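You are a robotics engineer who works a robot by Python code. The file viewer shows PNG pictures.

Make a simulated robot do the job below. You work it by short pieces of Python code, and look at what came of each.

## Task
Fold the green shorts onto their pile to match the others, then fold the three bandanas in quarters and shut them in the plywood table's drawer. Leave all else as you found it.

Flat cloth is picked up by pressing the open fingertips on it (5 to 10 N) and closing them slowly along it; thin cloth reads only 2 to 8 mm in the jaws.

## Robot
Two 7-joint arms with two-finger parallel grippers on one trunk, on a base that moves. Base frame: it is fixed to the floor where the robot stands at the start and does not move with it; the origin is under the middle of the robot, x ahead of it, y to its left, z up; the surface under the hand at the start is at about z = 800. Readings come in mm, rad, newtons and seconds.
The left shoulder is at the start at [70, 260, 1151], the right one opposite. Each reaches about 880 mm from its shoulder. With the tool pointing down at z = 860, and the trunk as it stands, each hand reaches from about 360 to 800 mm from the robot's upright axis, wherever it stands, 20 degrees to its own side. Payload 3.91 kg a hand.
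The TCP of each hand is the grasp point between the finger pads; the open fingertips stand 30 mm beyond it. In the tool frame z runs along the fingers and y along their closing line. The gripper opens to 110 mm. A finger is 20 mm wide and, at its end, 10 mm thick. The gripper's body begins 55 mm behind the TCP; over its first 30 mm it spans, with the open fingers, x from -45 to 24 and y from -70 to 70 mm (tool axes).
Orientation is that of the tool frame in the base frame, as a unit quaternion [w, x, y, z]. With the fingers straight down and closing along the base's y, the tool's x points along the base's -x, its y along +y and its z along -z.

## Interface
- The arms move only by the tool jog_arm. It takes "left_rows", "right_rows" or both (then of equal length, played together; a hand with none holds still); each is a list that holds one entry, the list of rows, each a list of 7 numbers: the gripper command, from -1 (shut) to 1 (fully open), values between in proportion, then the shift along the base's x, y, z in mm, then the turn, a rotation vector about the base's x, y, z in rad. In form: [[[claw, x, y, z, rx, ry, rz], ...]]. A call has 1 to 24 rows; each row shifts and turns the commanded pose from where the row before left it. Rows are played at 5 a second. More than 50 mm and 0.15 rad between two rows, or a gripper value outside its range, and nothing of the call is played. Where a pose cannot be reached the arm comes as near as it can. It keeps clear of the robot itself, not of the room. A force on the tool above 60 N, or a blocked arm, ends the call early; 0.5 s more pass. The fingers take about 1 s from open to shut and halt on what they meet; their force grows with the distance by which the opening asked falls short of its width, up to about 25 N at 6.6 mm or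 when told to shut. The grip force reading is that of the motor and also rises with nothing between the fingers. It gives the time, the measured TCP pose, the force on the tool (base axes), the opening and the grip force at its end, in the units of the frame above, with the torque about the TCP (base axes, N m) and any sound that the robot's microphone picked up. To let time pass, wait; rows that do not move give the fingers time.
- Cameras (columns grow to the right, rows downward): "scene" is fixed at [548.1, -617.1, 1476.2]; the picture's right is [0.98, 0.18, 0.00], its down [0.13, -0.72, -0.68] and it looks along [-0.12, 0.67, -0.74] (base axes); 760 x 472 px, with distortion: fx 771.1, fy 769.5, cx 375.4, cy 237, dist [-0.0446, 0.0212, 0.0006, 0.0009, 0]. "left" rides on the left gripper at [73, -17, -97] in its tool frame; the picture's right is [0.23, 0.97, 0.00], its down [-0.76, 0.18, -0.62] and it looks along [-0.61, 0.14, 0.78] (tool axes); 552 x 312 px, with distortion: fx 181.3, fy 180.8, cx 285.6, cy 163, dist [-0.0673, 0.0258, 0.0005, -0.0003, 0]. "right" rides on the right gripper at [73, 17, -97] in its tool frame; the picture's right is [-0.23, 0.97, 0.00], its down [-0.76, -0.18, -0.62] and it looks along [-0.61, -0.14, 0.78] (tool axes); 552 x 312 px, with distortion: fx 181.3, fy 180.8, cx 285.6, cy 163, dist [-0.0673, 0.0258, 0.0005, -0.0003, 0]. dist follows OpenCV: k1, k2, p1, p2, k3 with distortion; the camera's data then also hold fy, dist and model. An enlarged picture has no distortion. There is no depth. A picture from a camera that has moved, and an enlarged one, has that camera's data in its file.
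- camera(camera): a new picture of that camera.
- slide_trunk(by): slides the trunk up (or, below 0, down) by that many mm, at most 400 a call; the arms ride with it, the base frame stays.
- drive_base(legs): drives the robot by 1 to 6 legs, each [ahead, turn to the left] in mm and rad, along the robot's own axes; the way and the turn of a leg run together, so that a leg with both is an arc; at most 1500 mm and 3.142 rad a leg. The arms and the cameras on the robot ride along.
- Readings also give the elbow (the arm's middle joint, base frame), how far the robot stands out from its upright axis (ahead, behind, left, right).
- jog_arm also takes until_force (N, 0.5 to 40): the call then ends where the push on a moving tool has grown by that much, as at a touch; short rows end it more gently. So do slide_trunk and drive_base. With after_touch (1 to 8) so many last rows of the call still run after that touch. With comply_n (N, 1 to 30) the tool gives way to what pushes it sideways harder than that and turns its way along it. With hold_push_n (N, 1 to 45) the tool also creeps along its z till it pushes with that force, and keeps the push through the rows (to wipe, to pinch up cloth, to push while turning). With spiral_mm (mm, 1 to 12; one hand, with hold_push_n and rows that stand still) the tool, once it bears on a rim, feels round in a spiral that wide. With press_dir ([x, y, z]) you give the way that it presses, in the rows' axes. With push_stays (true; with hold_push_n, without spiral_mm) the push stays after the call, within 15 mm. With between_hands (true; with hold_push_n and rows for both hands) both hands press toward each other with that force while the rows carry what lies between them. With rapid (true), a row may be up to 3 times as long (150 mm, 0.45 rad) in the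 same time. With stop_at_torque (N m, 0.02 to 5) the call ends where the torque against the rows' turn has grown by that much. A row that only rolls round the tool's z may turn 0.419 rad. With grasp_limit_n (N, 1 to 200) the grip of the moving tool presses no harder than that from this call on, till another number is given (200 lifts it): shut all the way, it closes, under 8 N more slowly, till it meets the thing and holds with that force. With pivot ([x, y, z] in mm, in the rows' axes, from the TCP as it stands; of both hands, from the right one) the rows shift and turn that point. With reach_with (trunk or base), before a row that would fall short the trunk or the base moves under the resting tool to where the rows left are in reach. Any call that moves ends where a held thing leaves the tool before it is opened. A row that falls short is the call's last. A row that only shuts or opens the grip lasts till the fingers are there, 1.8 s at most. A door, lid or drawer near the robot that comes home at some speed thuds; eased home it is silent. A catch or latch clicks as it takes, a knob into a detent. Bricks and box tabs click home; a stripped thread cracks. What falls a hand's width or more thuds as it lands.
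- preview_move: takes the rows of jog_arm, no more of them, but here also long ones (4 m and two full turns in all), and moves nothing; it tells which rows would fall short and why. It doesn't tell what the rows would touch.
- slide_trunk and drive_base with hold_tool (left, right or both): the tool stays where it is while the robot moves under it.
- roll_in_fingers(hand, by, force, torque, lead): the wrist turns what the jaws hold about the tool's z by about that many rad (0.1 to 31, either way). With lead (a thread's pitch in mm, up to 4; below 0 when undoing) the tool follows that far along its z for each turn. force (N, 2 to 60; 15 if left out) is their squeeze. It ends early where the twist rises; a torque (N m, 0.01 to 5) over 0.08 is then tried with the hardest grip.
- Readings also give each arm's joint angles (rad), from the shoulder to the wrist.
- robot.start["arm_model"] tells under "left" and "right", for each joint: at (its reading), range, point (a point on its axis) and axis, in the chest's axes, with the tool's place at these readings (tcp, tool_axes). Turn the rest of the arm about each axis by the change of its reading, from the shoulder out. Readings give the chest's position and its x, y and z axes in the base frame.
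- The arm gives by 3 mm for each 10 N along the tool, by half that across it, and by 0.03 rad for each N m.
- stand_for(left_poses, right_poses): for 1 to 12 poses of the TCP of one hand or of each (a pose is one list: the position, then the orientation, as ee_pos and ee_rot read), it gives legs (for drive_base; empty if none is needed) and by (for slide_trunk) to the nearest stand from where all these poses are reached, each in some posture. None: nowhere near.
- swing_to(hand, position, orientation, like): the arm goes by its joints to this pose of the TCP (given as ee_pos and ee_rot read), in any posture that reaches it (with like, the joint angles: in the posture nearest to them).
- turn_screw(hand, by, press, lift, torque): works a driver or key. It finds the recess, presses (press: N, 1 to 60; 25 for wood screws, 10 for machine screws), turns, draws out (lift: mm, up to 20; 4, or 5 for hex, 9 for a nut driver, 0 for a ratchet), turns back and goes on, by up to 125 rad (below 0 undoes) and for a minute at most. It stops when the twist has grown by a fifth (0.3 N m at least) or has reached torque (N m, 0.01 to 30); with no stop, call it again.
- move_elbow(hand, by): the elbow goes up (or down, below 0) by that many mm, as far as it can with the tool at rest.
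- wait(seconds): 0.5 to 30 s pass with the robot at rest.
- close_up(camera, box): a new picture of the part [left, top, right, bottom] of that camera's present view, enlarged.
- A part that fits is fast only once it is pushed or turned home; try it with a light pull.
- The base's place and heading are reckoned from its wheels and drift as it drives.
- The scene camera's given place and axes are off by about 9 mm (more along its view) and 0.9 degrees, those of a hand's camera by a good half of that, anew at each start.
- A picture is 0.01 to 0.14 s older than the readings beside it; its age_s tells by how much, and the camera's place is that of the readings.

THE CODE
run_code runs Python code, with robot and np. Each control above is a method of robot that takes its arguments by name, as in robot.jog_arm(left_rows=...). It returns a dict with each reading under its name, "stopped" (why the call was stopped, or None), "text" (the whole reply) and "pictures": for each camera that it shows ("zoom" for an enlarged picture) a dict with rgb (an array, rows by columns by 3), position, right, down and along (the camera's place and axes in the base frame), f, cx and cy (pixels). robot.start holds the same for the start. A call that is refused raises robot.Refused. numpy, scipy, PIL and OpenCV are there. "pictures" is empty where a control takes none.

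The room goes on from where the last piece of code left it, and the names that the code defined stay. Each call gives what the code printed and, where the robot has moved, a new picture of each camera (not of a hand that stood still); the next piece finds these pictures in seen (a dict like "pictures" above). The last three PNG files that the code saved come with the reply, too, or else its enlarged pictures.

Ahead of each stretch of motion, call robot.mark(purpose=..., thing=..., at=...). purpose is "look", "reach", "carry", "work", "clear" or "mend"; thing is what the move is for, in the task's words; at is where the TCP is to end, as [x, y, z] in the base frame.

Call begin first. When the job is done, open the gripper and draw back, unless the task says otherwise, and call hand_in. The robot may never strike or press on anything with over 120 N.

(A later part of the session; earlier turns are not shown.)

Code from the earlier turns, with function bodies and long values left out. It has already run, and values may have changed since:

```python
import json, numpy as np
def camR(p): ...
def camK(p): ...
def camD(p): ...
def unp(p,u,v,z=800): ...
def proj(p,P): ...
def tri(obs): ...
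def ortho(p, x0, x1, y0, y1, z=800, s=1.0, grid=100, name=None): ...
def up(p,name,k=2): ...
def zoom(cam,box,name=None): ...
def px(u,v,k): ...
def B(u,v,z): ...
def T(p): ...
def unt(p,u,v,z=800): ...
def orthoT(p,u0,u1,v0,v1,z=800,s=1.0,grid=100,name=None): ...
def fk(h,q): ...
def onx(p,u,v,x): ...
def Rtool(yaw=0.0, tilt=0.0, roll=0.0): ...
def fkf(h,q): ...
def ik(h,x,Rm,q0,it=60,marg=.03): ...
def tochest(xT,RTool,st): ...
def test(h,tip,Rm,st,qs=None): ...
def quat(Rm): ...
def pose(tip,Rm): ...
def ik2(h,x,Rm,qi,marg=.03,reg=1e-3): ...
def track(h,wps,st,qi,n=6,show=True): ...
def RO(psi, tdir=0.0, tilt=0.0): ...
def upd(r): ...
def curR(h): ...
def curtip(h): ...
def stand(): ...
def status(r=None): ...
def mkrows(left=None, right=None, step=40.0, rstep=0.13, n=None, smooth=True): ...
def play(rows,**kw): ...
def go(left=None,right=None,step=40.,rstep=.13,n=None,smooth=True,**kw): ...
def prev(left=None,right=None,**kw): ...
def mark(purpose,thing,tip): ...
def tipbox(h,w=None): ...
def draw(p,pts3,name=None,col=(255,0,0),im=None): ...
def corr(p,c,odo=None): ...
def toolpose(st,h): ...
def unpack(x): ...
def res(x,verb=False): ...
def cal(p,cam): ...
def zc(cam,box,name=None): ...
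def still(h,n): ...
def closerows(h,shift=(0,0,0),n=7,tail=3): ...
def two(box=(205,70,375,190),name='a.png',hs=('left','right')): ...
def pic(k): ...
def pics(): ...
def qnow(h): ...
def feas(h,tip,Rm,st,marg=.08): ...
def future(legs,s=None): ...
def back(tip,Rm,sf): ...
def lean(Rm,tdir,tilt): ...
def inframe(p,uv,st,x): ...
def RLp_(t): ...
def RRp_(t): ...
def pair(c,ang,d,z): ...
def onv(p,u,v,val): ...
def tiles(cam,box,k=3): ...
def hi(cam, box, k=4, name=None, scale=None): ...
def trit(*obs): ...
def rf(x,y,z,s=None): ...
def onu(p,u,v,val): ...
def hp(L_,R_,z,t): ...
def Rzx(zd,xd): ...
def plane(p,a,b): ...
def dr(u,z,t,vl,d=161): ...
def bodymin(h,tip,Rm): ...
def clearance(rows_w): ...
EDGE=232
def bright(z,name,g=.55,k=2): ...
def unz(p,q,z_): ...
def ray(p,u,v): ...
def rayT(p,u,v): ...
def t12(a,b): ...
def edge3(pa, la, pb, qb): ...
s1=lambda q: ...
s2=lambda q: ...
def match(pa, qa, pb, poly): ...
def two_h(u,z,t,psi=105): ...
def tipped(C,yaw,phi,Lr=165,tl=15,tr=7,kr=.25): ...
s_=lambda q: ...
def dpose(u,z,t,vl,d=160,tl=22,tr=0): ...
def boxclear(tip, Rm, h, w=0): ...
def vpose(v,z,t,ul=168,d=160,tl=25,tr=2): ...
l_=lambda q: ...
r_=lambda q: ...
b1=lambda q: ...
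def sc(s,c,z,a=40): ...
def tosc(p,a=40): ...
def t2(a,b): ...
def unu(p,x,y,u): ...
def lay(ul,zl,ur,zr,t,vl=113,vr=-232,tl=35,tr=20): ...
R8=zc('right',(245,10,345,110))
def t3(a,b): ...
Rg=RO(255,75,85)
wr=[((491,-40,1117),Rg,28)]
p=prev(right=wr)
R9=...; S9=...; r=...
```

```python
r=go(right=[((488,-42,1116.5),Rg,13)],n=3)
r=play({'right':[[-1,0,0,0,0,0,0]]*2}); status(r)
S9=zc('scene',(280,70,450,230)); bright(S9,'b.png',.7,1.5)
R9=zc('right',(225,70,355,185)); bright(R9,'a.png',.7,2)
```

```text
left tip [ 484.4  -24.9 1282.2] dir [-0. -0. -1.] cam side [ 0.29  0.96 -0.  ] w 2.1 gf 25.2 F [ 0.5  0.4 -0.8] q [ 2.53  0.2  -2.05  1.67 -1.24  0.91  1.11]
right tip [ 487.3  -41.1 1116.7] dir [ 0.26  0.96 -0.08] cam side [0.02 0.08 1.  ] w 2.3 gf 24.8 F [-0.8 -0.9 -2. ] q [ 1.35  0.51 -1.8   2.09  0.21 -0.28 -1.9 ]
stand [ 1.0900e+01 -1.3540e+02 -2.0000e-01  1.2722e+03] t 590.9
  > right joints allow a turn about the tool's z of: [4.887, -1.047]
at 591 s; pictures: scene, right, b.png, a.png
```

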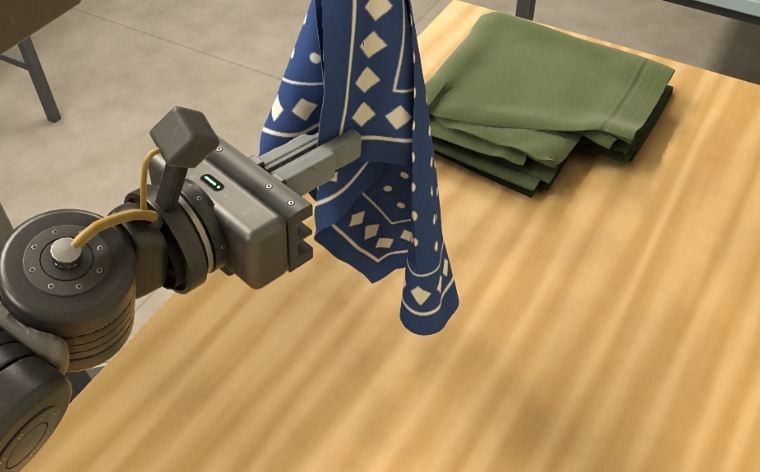

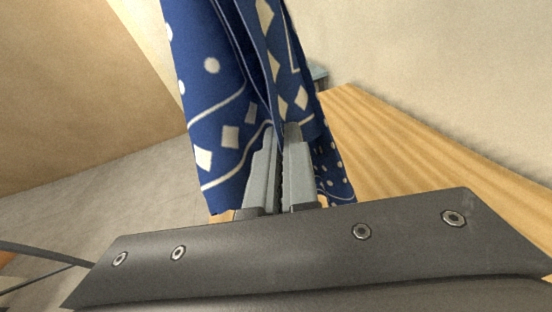

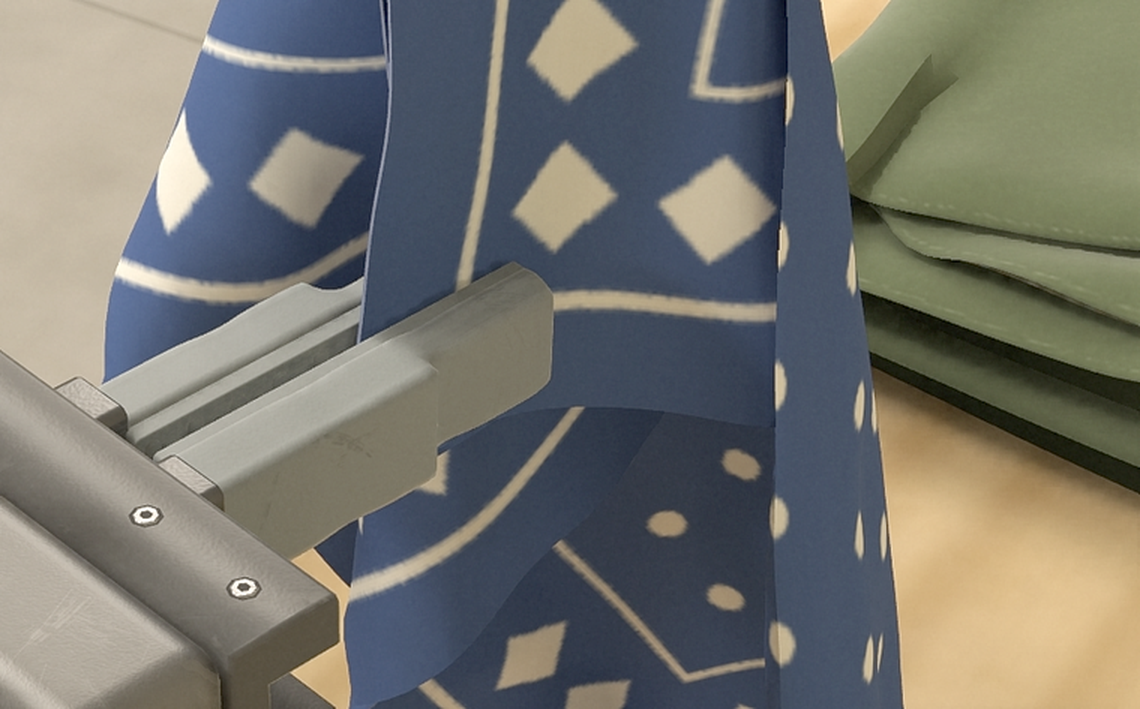

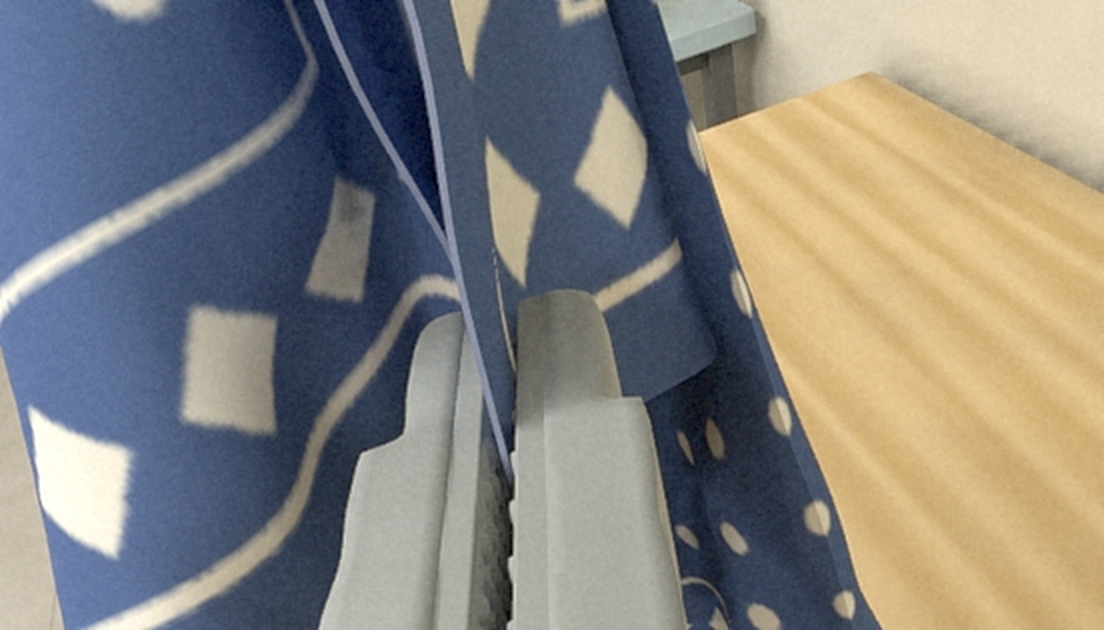

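```python
mark('work','blue bandana',(439,-173,1278))
c=np.array((484,-25,1282.)); e=np.array([np.cos(np.radians(253)),np.sin(np.radians(253)),0])
wl=[];wr=[]
for a,tr_,tl_,rad in [(28,66,8,160),(55,38,17,158),(88,4,26,156)]:
    wr.append((c+rad*(e*np.sin(np.radians(a))-np.array([0,0,1])*np.cos(np.radians(a))),RO(253,73,tr_),0)); wl.append((c,RO(253,253,tl_),0))
p=prev(left=wl,right=wr)
if 'every row is in reach' in p['text']:
    r=go(left=wl,right=wr,n=13); status(r)
    r=upd(robot.wait(seconds=1.5))
    S9=hi('scene',(0,0,480,472),2,'b.png'); bright(S9,'b.png',.7,1)
    R9=hi('right',(200,0,380,170),4,'a.png'); bright(R9,'a.png',.7,1)
    L9=hi('left',(200,0,380,170),4,'c.png'); bright(L9,'c.png',.7,1)
```

```text
11 rows: every row is in reach
left tip [ 483.7  -23.5 1282. ] dir [-0.13 -0.42 -0.9 ] cam side [ 0.26  0.86 -0.44] w 2.1 gf 25.0 F [ 0.2 -0.8 -0.6] q [ 2.35  0.52 -1.88  1.72 -1.05  0.93  1.19]
right tip [ 439.1 -173.6 1276.7] dir [ 0.02  0.07 -1.  ] cam side [0.29 0.95 0.08] w 2.3 gf 24.5 F [ 0.1  2.  -0.7] q [ 2.57  0.13 -1.96  1.79 -0.98  0.87 -1.08]
stand [ 1.0900e+01 -1.3540e+02 -2.0000e-01  1.2733e+03] t 595.2
  > left joints allow a turn about the tool's z of: [4.538, -1.92]
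  > right joints allow a turn about the tool's z of: [4.189, -2.094]
at 597 s; pictures: scene, right, left, b.png, a.png, c.png
```

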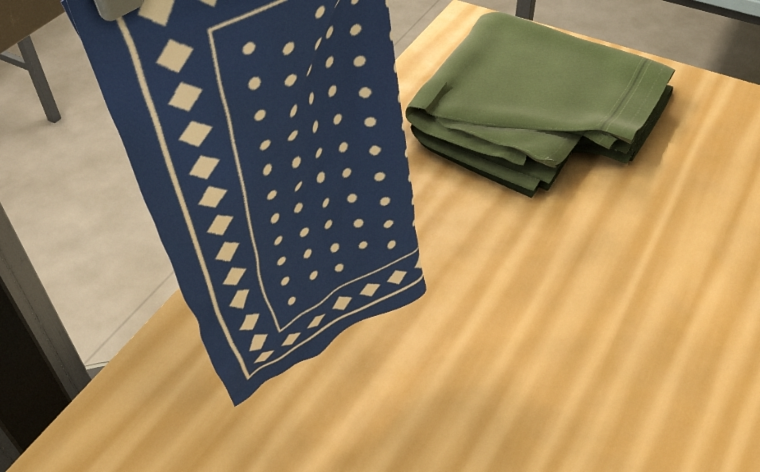

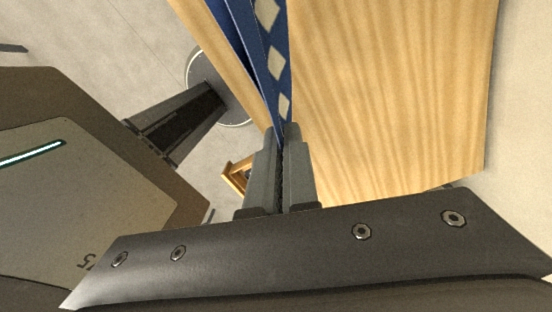

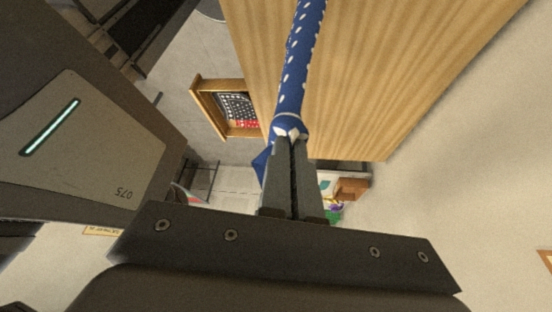

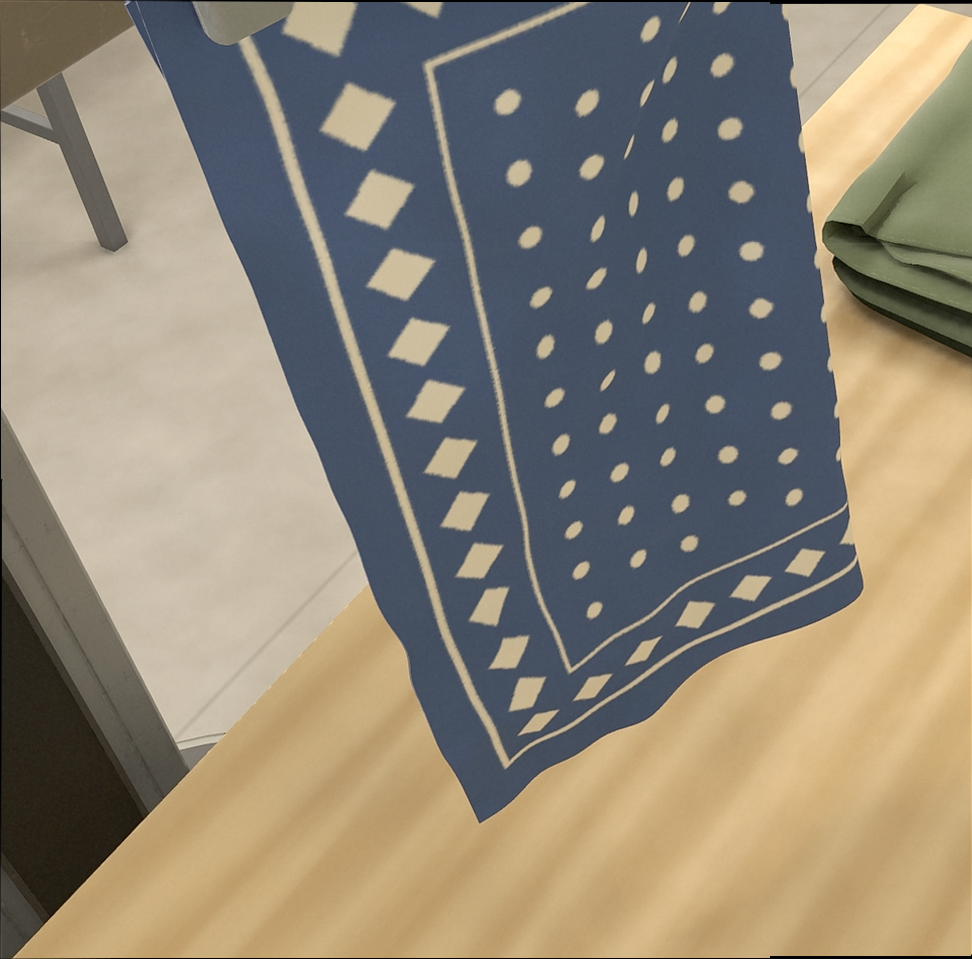

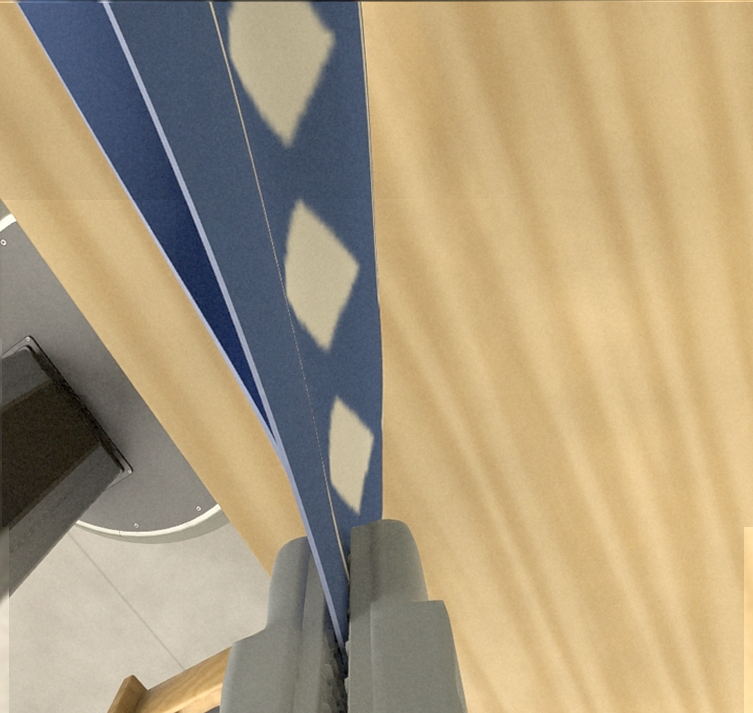

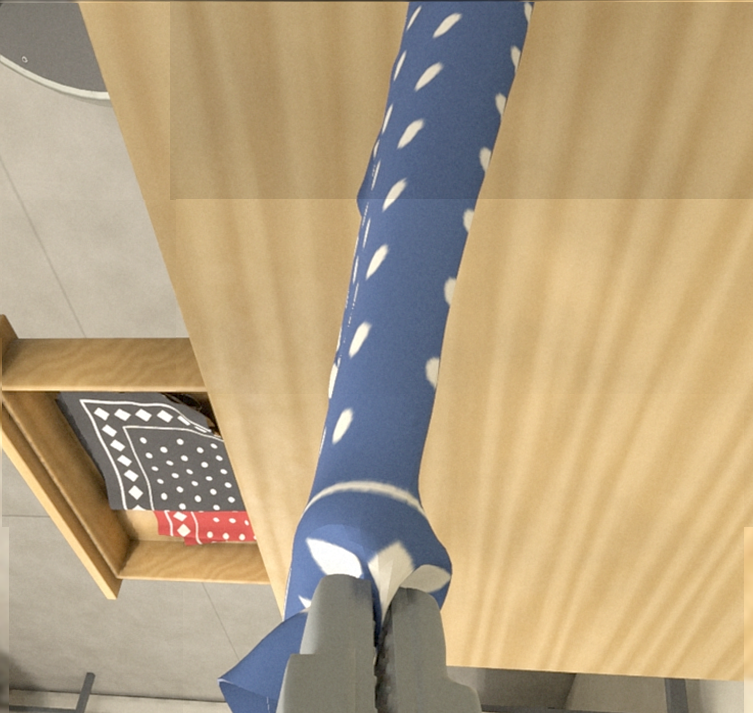

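```python
legs=[[-110,float(np.radians(-72))]]
f=future(legs); print(np.round(f[:2]),np.degrees(f[2]))
mark('carry','blue bandana',(168,-470,1240))
r=upd(robot.drive_base(legs=legs)); status(r)
r=upd(robot.wait(seconds=1))
L9=hi('left',(120,0,460,200),3,'c.png'); bright(L9,'c.png',.7,1)
```

```text
[-72. -75.] -72.22433971152648
left tip [ 167.  -500.4 1282. ] dir [-0.44  0.01 -0.9 ] cam side [ 0.9  -0.01 -0.44] w 2.1 gf 24.9 F [-0.5 -0.4 -0.7] q [ 2.36  0.51 -1.9   1.72 -1.03  0.94  1.2 ]
right tip [  10.6 -498.6 1276.3] dir [ 0.07  0.   -1.  ] cam side [ 1.   -0.02  0.07] w 2.1 gf 25.1 F [ 2.   0.5 -0.6] q [ 2.57  0.13 -1.96  1.79 -0.99  0.88 -1.08]
stand [ -75.3  -77.2  -73.8 1272.8] t 600.6
at 602 s; pictures: scene, right, left, c.png
```

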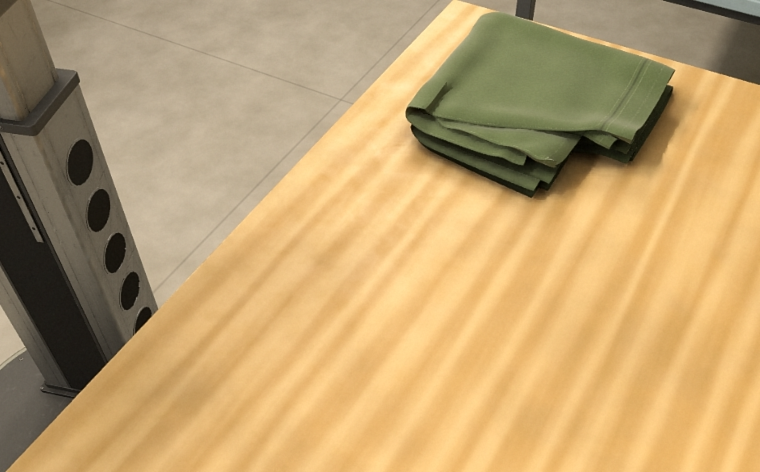

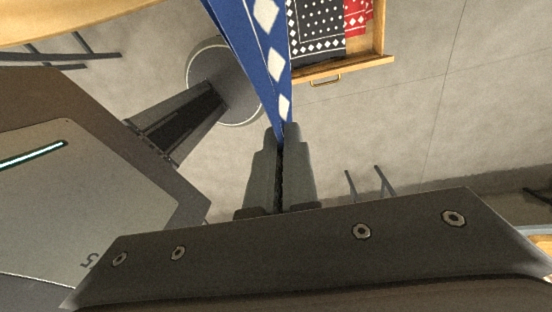

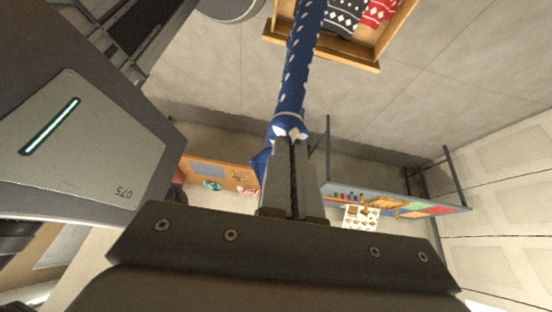

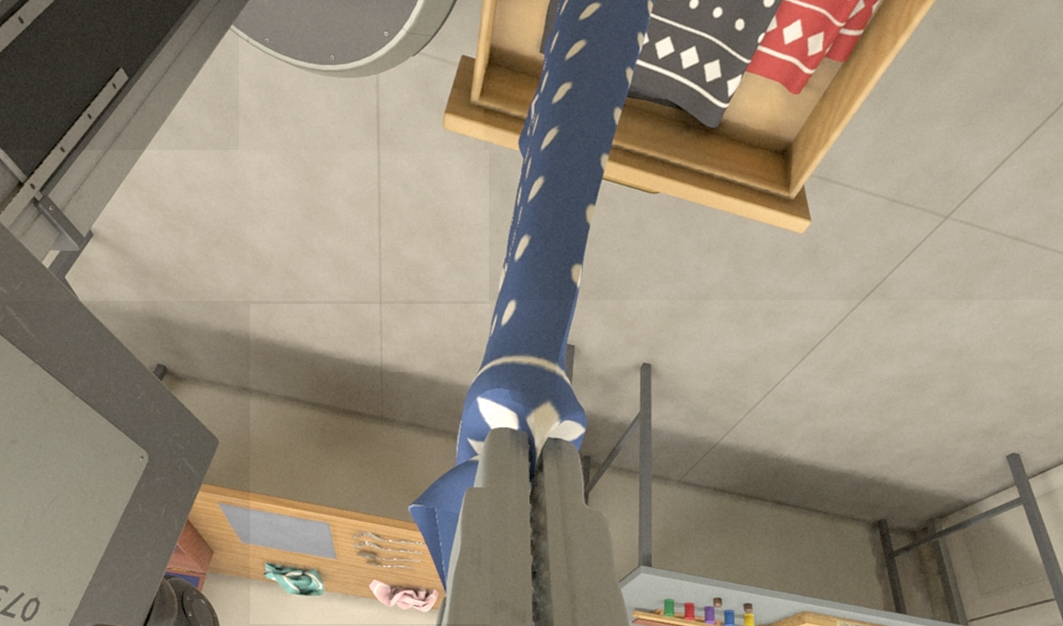

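```python
R9=hi('right',(240,0,440,110),4,'a.png')
orthoT(R9,-120,300,-860,-400,733,2,50,'a.png')
orthoT(L9,-120,300,-860,-400,733,2,50,'b.png')
print('front panel top (left cam)',[unt(L9,*q,762).round() for q in [(445,130),(805,231),(447,115),(810,217)]])
print('rim',[unt(L9,*q,733).round() for q in [(471,100),(792,197),(480,98),(789,190)]])
```

```text
front panel top (left cam) [array([ -60., -409.,  762.]), array([ -65., -824.,  762.]), array([ -45., -409.,  762.]), array([ -48., -818.,  762.])]
rim [array([ -41., -429.,  733.]), array([ -49., -800.,  733.]), array([ -37., -438.,  733.]), array([ -43., -792.,  733.])]
at 602 s; pictures: a.png, b.png
```

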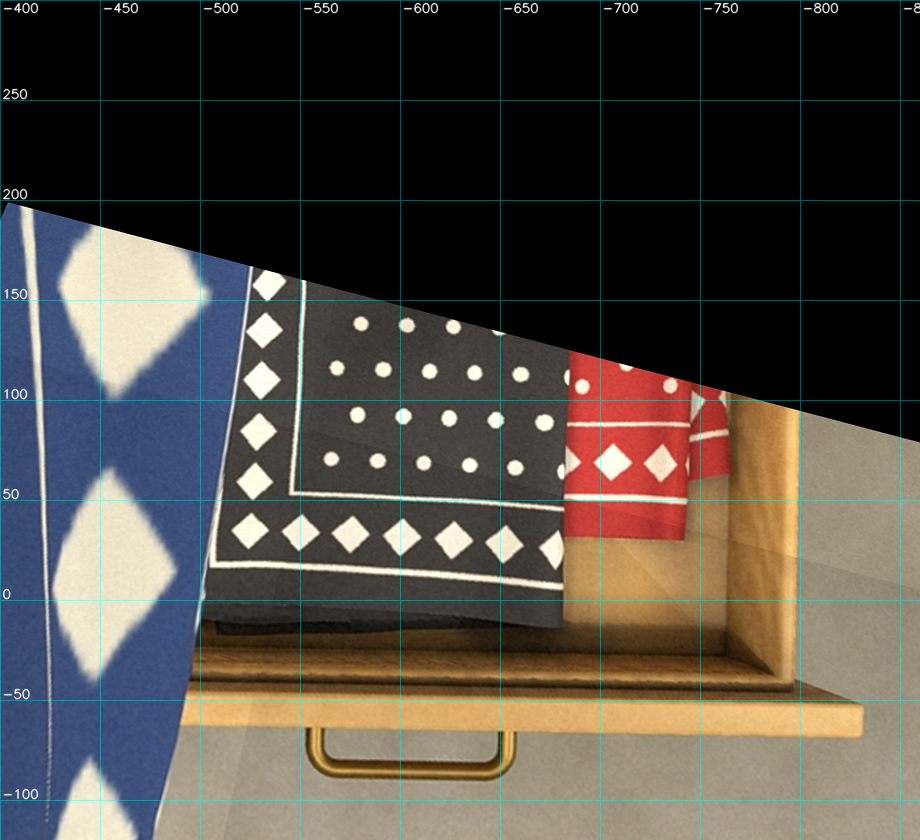

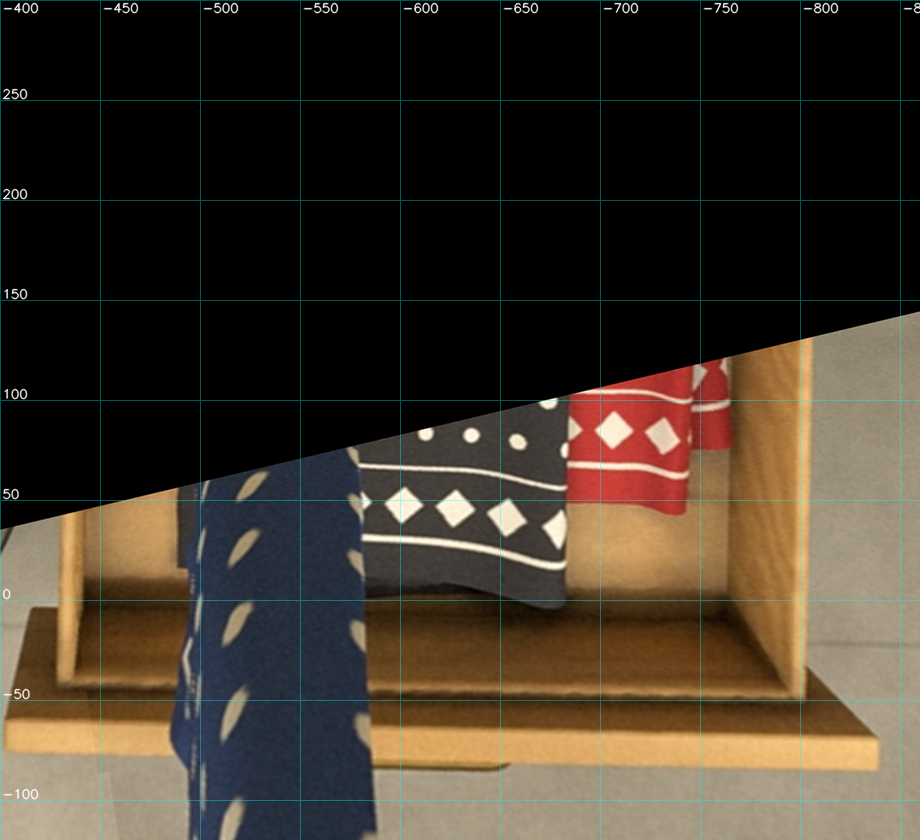

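```python
def vp(v,z,t,ul=166): 
    l,r_=vpose(v,z,t,ul=ul,d=156,tl=26,tr=4); return l,(np.array(r_[0])+[0,0,-3],r_[1],0)
W=[vp(-485,1170,0),vp(-468,1095,0),vp(-458,1058,0),vp(-520,1022,2),vp(-600,970,5),vp(-690,893,8)]
wl=[w[0] for w in W]; wr=[w[1] for w in W]
p=prev(left=wl,right=wr)
for w in [vp(-530,735,22),vp(-535,728,22)]:
    print(boxclear(w[0][0],w[0][1],'left',24),boxclear(w[1][0],w[1][1],'right',24))
if 'every row is in reach' in p['text']:
    mark('work','blue bandana',(166,-690,893))
    r=go(left=wl,right=wr,n=20); status(r)
    R9=hi('right',(100,0,400,200),3,'a.png'); bright(R9,'a.png',.7,1)
    L9=hi('left',(100,0,400,200),3,'c.png'); bright(L9,'c.png',.7,1)
```

```text
13 rows: every row is in reach
(np.float64(0.0), np.float64(200.0), np.float64(36.0), np.float64(192.0), np.float64(236.0)) (np.float64(137.0), np.float64(17.0), np.float64(46.0), np.float64(26.0), np.float64(240.0))
(np.float64(0.0), np.float64(198.0), np.float64(31.0), np.float64(192.0), np.float64(228.0)) (np.float64(136.0), np.float64(10.0), np.float64(40.0), np.float64(26.0), np.float64(234.0))
left tip [ 163.9 -690.6  892.5] dir [-0.44 -0.12 -0.89] cam side [ 0.9  -0.06 -0.44] w 2.1 gf 24.9 F [-0.4  0.1 -0.4] q [ 1.56  0.17 -2.14  1.   -0.63  0.55  0.78]
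right tip [   8.8 -691.3  887.6] dir [ 0.07 -0.14 -0.99] cam side [1.   0.01 0.07] w 2.1 gf 24.4 F [ 1.8  0.3 -0.5] q [ 1.7   0.07 -2.24  1.34 -0.88  0.12 -1.54]
stand [ -75.3  -77.2  -73.8 1273.5] t 607.0
  > left joints allow a turn about the tool's z of: [4.014, -3.142]
  > right joints allow a turn about the tool's z of: [4.887, -1.571]
at 607 s; pictures: scene, right, left, a.png, c.png
```

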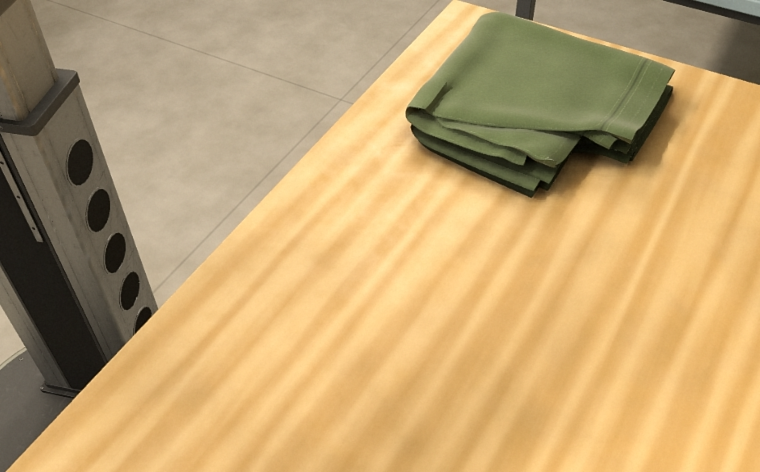

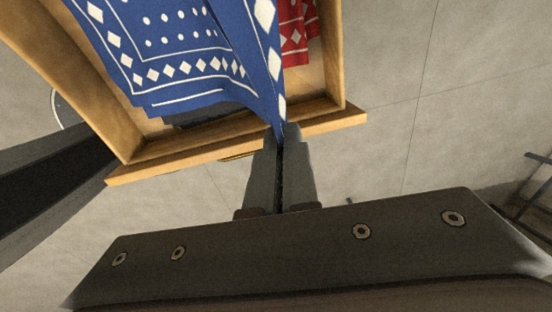

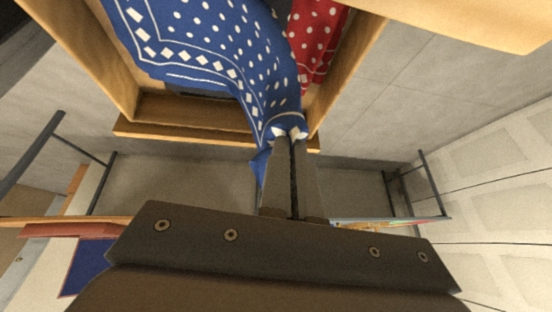

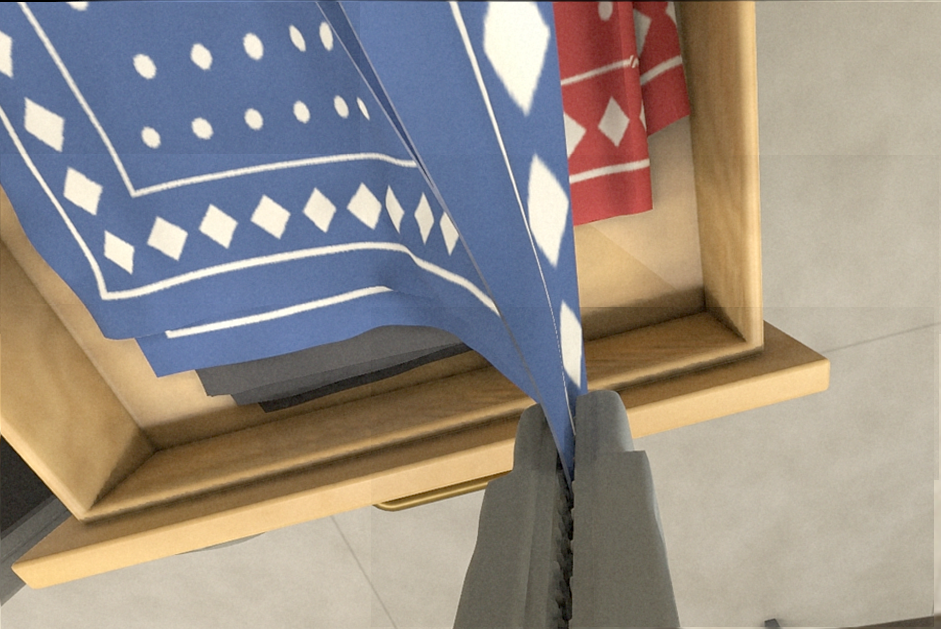

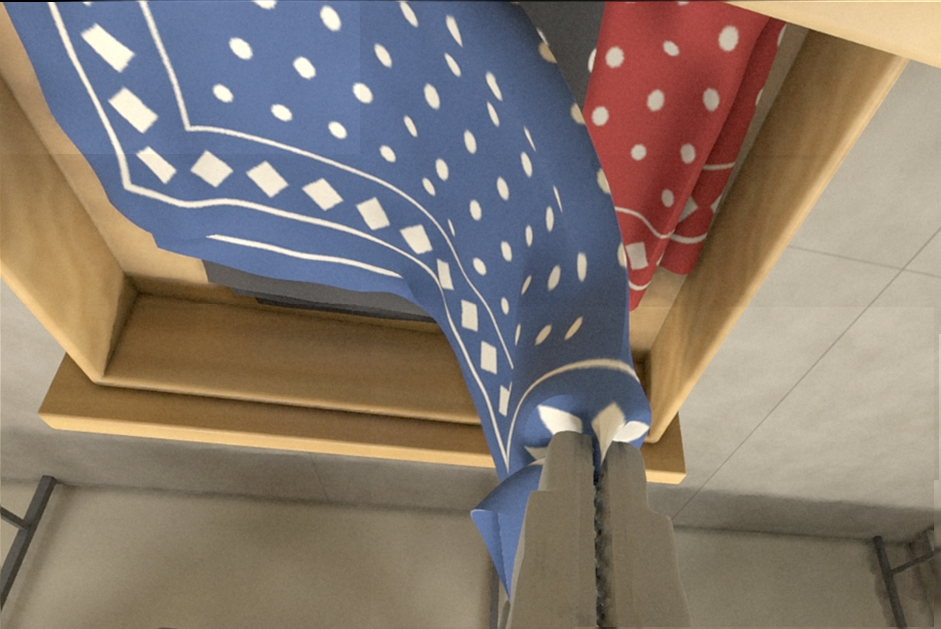

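```python
print('EDGE',EDGE)
for nm,a,b in [('top corner lc',(104,297),(125,187)),('top d1',(118,251),(156,164)),('d2',(166,238),(211,169)),('d3',(218,226),(266,179)),('d4',(270,216),(321,193)),('d5',(319,209),(373,212)),('d6',(364,205),(416,238)),('inner',(135,193),(189,128)),('low lc',(168,335),(210,238)),('low tip',(158,377),(155,243))]:
    print(nm,trit((R9,*a),(L9,*b)))
print('table edge',[unt(L9,*q,800).round() for q in [(735,3),(938,66)]])
for z in (745,730,720):
  for tl in (26,18,10,4):
    for ul in (166,156):
        l,r_=vpose(-500,z,22,ul=ul,d=156,tl=tl,tr=4)
        print(z,tl,ul,[int(x) for x in boxclear(l[0],l[1],'left',24)],[int(x) for x in boxclear(r_[0],r_[1],'right',24)])
```

```text
EDGE 232
top corner lc (array([  58.1, -475.4,  685.7]), array([0.8, 0.8]))
top d1 (array([  75.1, -496.7,  686.8]), array([1.1, 1.1]))
d2 (array([  74.9, -520.1,  683.5]), array([1.4, 1.4]))
d3 (array([  73.7, -545.6,  682.3]), array([1., 1.]))
d4 (array([  71.8, -572.1,  683.2]), array([1., 1.]))
d5 (array([  69. , -598.1,  687.9]), array([1.5, 1.5]))
d6 (array([  65.5, -621.7,  698.3]), array([1.2, 1.2]))
inner (array([  95. , -518.4,  684.3]), array([1., 1.]))
low lc (array([  34.7, -502.6,  690.4]), array([6.3, 6.3]))
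low tip (array([  12.9, -466.6,  673.8]), array([0.9, 0.9]))
table edge [array([ 230., -715.,  800.]), array([ 228., -774.,  800.])]
745 26 166 [0, 201, 35, 193, 267] [142, 31, 34, 30, 271]
745 26 156 [0, 191, 35, 183, 267] [151, 24, 34, 22, 271]
745 18 166 [1, 189, 35, 190, 270] [142, 31, 34, 30, 271]
745 18 156 [1, 179, 35, 180, 270] [151, 24, 34, 22, 271]
745 10 166 [17, 175, 35, 178, 271] [142, 31, 34, 30, 271]
745 10 156 [17, 165, 35, 169, 271] [151, 24, 34, 22, 271]
745 4 166 [28, 165, 35, 168, 271] [142, 31, 34, 30, 271]
745 4 156 [28, 155, 35, 159, 271] [151, 24, 34, 22, 271]
730 26 166 [0, 199, 29, 192, 262] [137, 16, 29, 26, 269]
730 26 156 [0, 189, 29, 182, 262] [147, 16, 29, 16, 269]
730 18 166 [0, 185, 29, 186, 267] [137, 16, 29, 26, 269]
730 18 156 [0, 176, 29, 177, 267] [147, 16, 29, 16, 269]
730 10 166 [2, 172, 29, 173, 269] [137, 16, 29, 26, 269]
730 10 156 [2, 162, 29, 163, 269] [147, 16, 29, 16, 269]
730 4 166 [13, 162, 29, 162, 270] [137, 16, 29, 26, 269]
730 4 156 [13, 152, 29, 153, 270] [147, 16, 29, 16, 269]
720 26 166 [0, 198, 24, 192, 259] [135, 8, 25, 25, 269]
720 26 156 [0, 188, 24, 182, 259] [144, 8, 25, 15, 269]
720 18 166 [0, 184, 26, 183, 264] [135, 8, 25, 25, 269]
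720 18 156 [0, 174, 26, 173, 264] [144, 8, 25, 15, 269]
720 10 166 [0, 171, 26, 169, 268] [135, 8, 25, 25, 269]
720 10 156 [0, 161, 26, 160, 268] [144, 8, 25, 15, 269]
720 4 166 [3, 161, 26, 159, 269] [135, 8, 25, 25, 269]
720 4 156 [3, 151, 26, 150, 269] [144, 8, 25, 15, 269]
at 607 s; pictures: none, as the robot has not moved
```

```python
def vq(v,z,t,ul,tl,tr=6,d=153,w=0):
    l,r_=vpose(v,z,t,ul=ul,d=d,tl=tl,tr=tr); return (np.array(l[0],float),l[1],w),(np.array(r_[0])+[0,0,-2],r_[1],w)
def handpts(tip,Rm,h):
    cy=-17 if h=='left' else 17
    P=[[x,y,z] for x in(-48,26) for y in np.linspace(-70,70,11) for z in(-85,-100,-115,-130,-150)]+[[73+a,cy+b,-127+c] for a in(-22,25) for b in(-22,0,22) for c in(-25,-5,15)]+[[50*np.cos(a),50*np.sin(a),z] for a in np.linspace(0,6.28,13) for z in(-170,-200,-240,-280)]
    return np.array(tip)+np.array(P,float)@Rm.T
W=[vq(-680,858,11,174,18),vq(-615,808,12,184,8),vq(-547,755,16,188,2),vq(-493,728,21,188,0)]
for l,r_ in W:
    A=handpts(l[0],l[1],'left');Bp=handpts(r_[0],r_[1],'right')
    print([int(x) for x in boxclear(l[0],l[1],'left',24)],[int(x) for x in boxclear(r_[0],r_[1],'right',24)],np.linalg.norm(A[:,None]-Bp[None],axis=2).min().round())
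wl=[w[0] for w in W]; wr=[w[1] for w in W]
p=prev(left=wl,right=wr)
```

```text
[79, 234, 244, 241, 167] [213, 112, 245, 137, 166] 53.0
[40, 220, 168, 222, 178] [168, 76, 164, 94, 176] 36.0
[22, 188, 84, 190, 224] [130, 48, 78, 57, 223] 23.0
[18, 178, 23, 177, 276] [117, 21, 21, 49, 274] 20.0
8 rows: every row is in reach
at 607 s; pictures: scene
```

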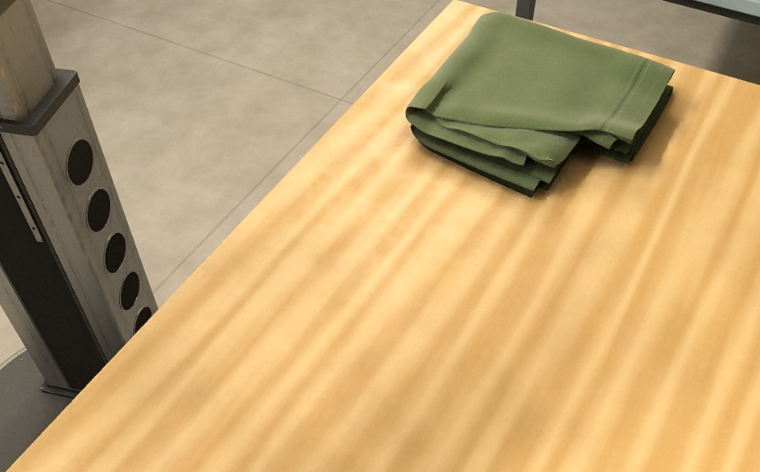

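```python
mark('work','blue bandana',(188,-493,728))
r=go(left=wl,right=wr,n=15); status(r)
R9=hi('right',(100,0,460,220),3,'a.png'); bright(R9,'a.png',.7,1)
L9=hi('left',(100,0,460,220),3,'c.png'); bright(L9,'c.png',.7,1)
```

```text
left tip [ 187.8 -493.3  728.3] dir [ 0.   -0.35 -0.93] cam side [ 1. -0.  0.] w 2.1 gf 24.8 F [-1.5 -0.5 -0.9] q [ 1.26  0.35 -2.17  1.76 -0.69 -0.72  0.95]
right tip [  35.3 -492.2  724.5] dir [ 0.1  -0.35 -0.93] cam side [0.99 0.03 0.1 ] w 2.1 gf 25.0 F [ 2.5 -0.1 -0.3] q [ 1.22 -0.11 -2.17  1.59 -1.07 -0.74 -1.14]
stand [ -75.3  -77.2  -73.8 1272.8] t 610.6
  > left joints allow a turn about the tool's z of: [4.189, -5.411]
  > right joints allow a turn about the tool's z of: [6.283, -2.094]
at 611 s; pictures: scene, right, left, a.png, c.png
```

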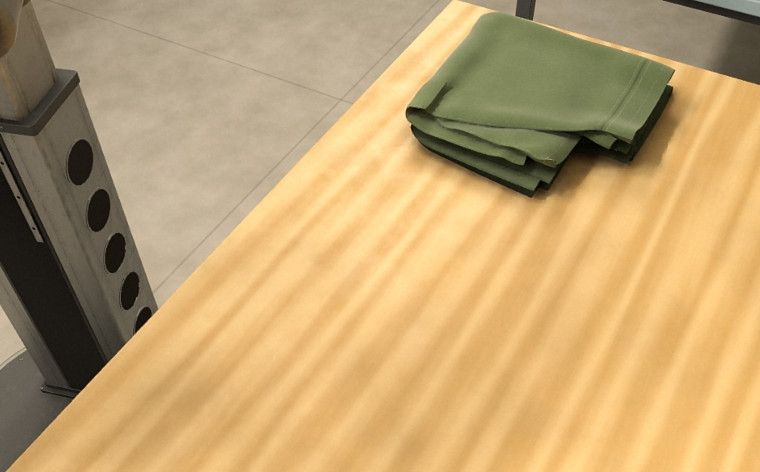

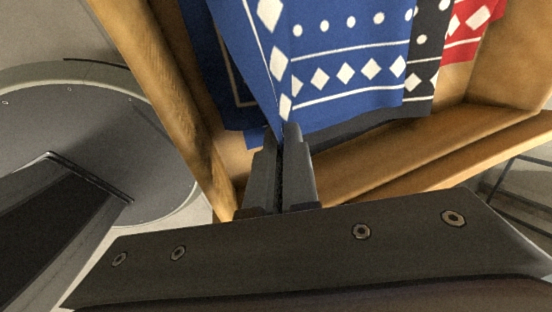

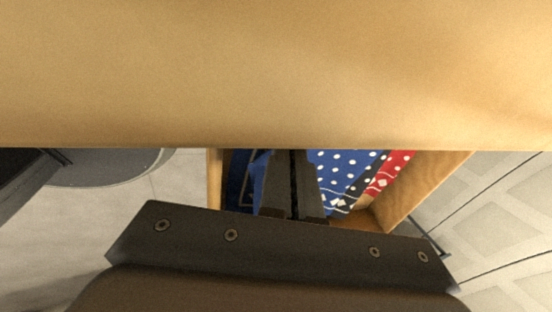

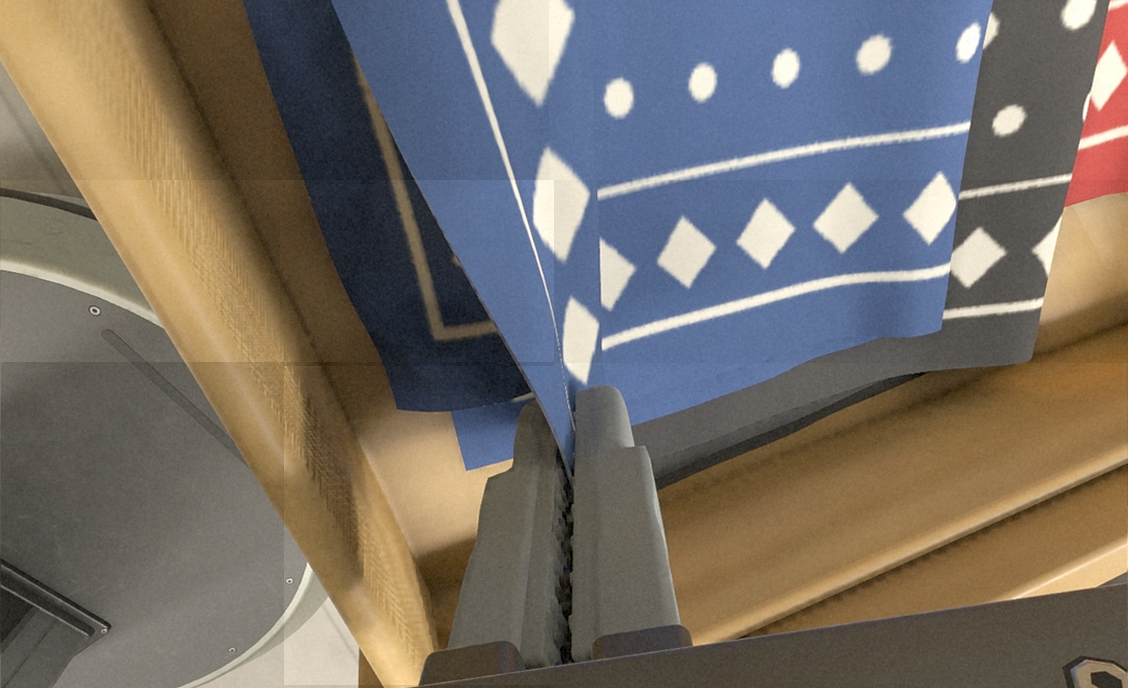

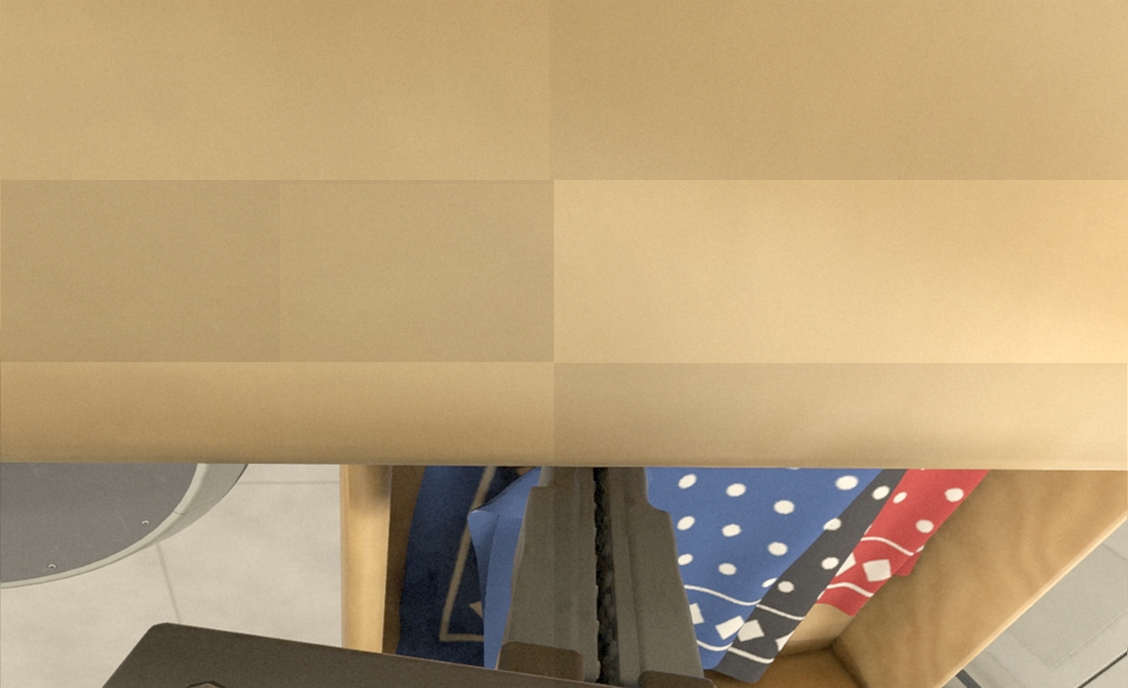

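```python
print('hem corner',unt(R9,398,408,682).round(),'lc',unt(R9,438,338,685).round(),'low tip',unt(R9,467,470,674).round())
for q in [(615,272),(687,252),(765,233),(847,217),(930,208),(957,215)]:
    print(q,[unt(R9,*q,z).round() for z in (700,710,720)])
print('held d1',[unt(R9,578,340,z).round() for z in (710,720)])
```

```text
hem corner [  43. -452.  682.] lc [  59. -470.  685.] low tip [  14. -463.  674.]
(615, 272) [array([  63., -518.,  700.]), array([  65., -514.,  710.]), array([  67., -511.,  720.])]
(687, 252) [array([  63., -539.,  700.]), array([  64., -534.,  710.]), array([  66., -529.,  720.])]
(765, 233) [array([  61., -563.,  700.]), array([  63., -557.,  710.]), array([  65., -550.,  720.])]
(847, 217) [array([  58., -591.,  700.]), array([  60., -582.,  710.]), array([  62., -573.,  720.])]
(930, 208) [array([  53., -621.,  700.]), array([  55., -610.,  710.]), array([  58., -599.,  720.])]
(957, 215) [array([  48., -632.,  700.]), array([  51., -620.,  710.]), array([  54., -608.,  720.])]
held d1 [array([  53., -501.,  710.]), array([  55., -498.,  720.])]
at 611 s; pictures: none, as the robot has not moved
```

```python
mark('clear','blue bandana',(188,-470,890))
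W=[vq(-492,728,21,188,0,w=24),vq(-472,755,21,188,0,w=26),vq(-462,810,16,190,0,d=158,w=30),vq(-500,905,8,200,2,d=185,w=34)]
wl=[w[0] for w in W]; wr=[w[1] for w in W]
for l,r_ in W: print([int(x) for x in boxclear(l[0],l[1],'left',24)],[int(x) for x in boxclear(r_[0],r_[1],'right',24)])
r=go(left=wl[:1],right=wr[:1],n=3)
r=go(left=wl[1:],right=wr[1:],n=9); status(r)
R9=hi('right',(100,0,480,200),3,'a.png'); bright(R9,'a.png',.8,1)
L9=hi('left',(100,0,480,200),3,'c.png'); bright(L9,'c.png',.8,1)
```

```text
[18, 178, 22, 177, 277] [117, 22, 20, 49, 275]
[20, 185, 29, 190, 300] [128, 49, 24, 55, 299]
[37, 213, 86, 224, 321] [167, 77, 81, 94, 319]
[120, 276, 188, 286, 326] [239, 157, 184, 183, 323]
left tip [ 200.8 -500.1  904.5] dir [-0.04 -0.13 -0.99] cam side [ 1.    0.   -0.04] w 32.5 gf 0.0 F [ 0.1 -0.1 -0.5] q [ 1.66  0.41 -2.    1.96 -1.09 -0.19  1.24]
right tip [  15.7 -499.4  901.2] dir [ 0.1  -0.14 -0.98] cam side [0.99 0.02 0.1 ] w 32.5 gf 0.0 F [ 0.6 -0.1 -0.5] q [ 1.63  0.05 -1.97  1.98 -1.18 -0.27 -0.98]
stand [ -75.3  -77.2  -73.8 1273.8] t 614.7
  > left joints allow a turn about the tool's z of: [4.363, -1.745]
  > right joints allow a turn about the tool's z of: [4.014, -2.094]
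at 615 s; pictures: scene, right, left, a.png, c.png
```

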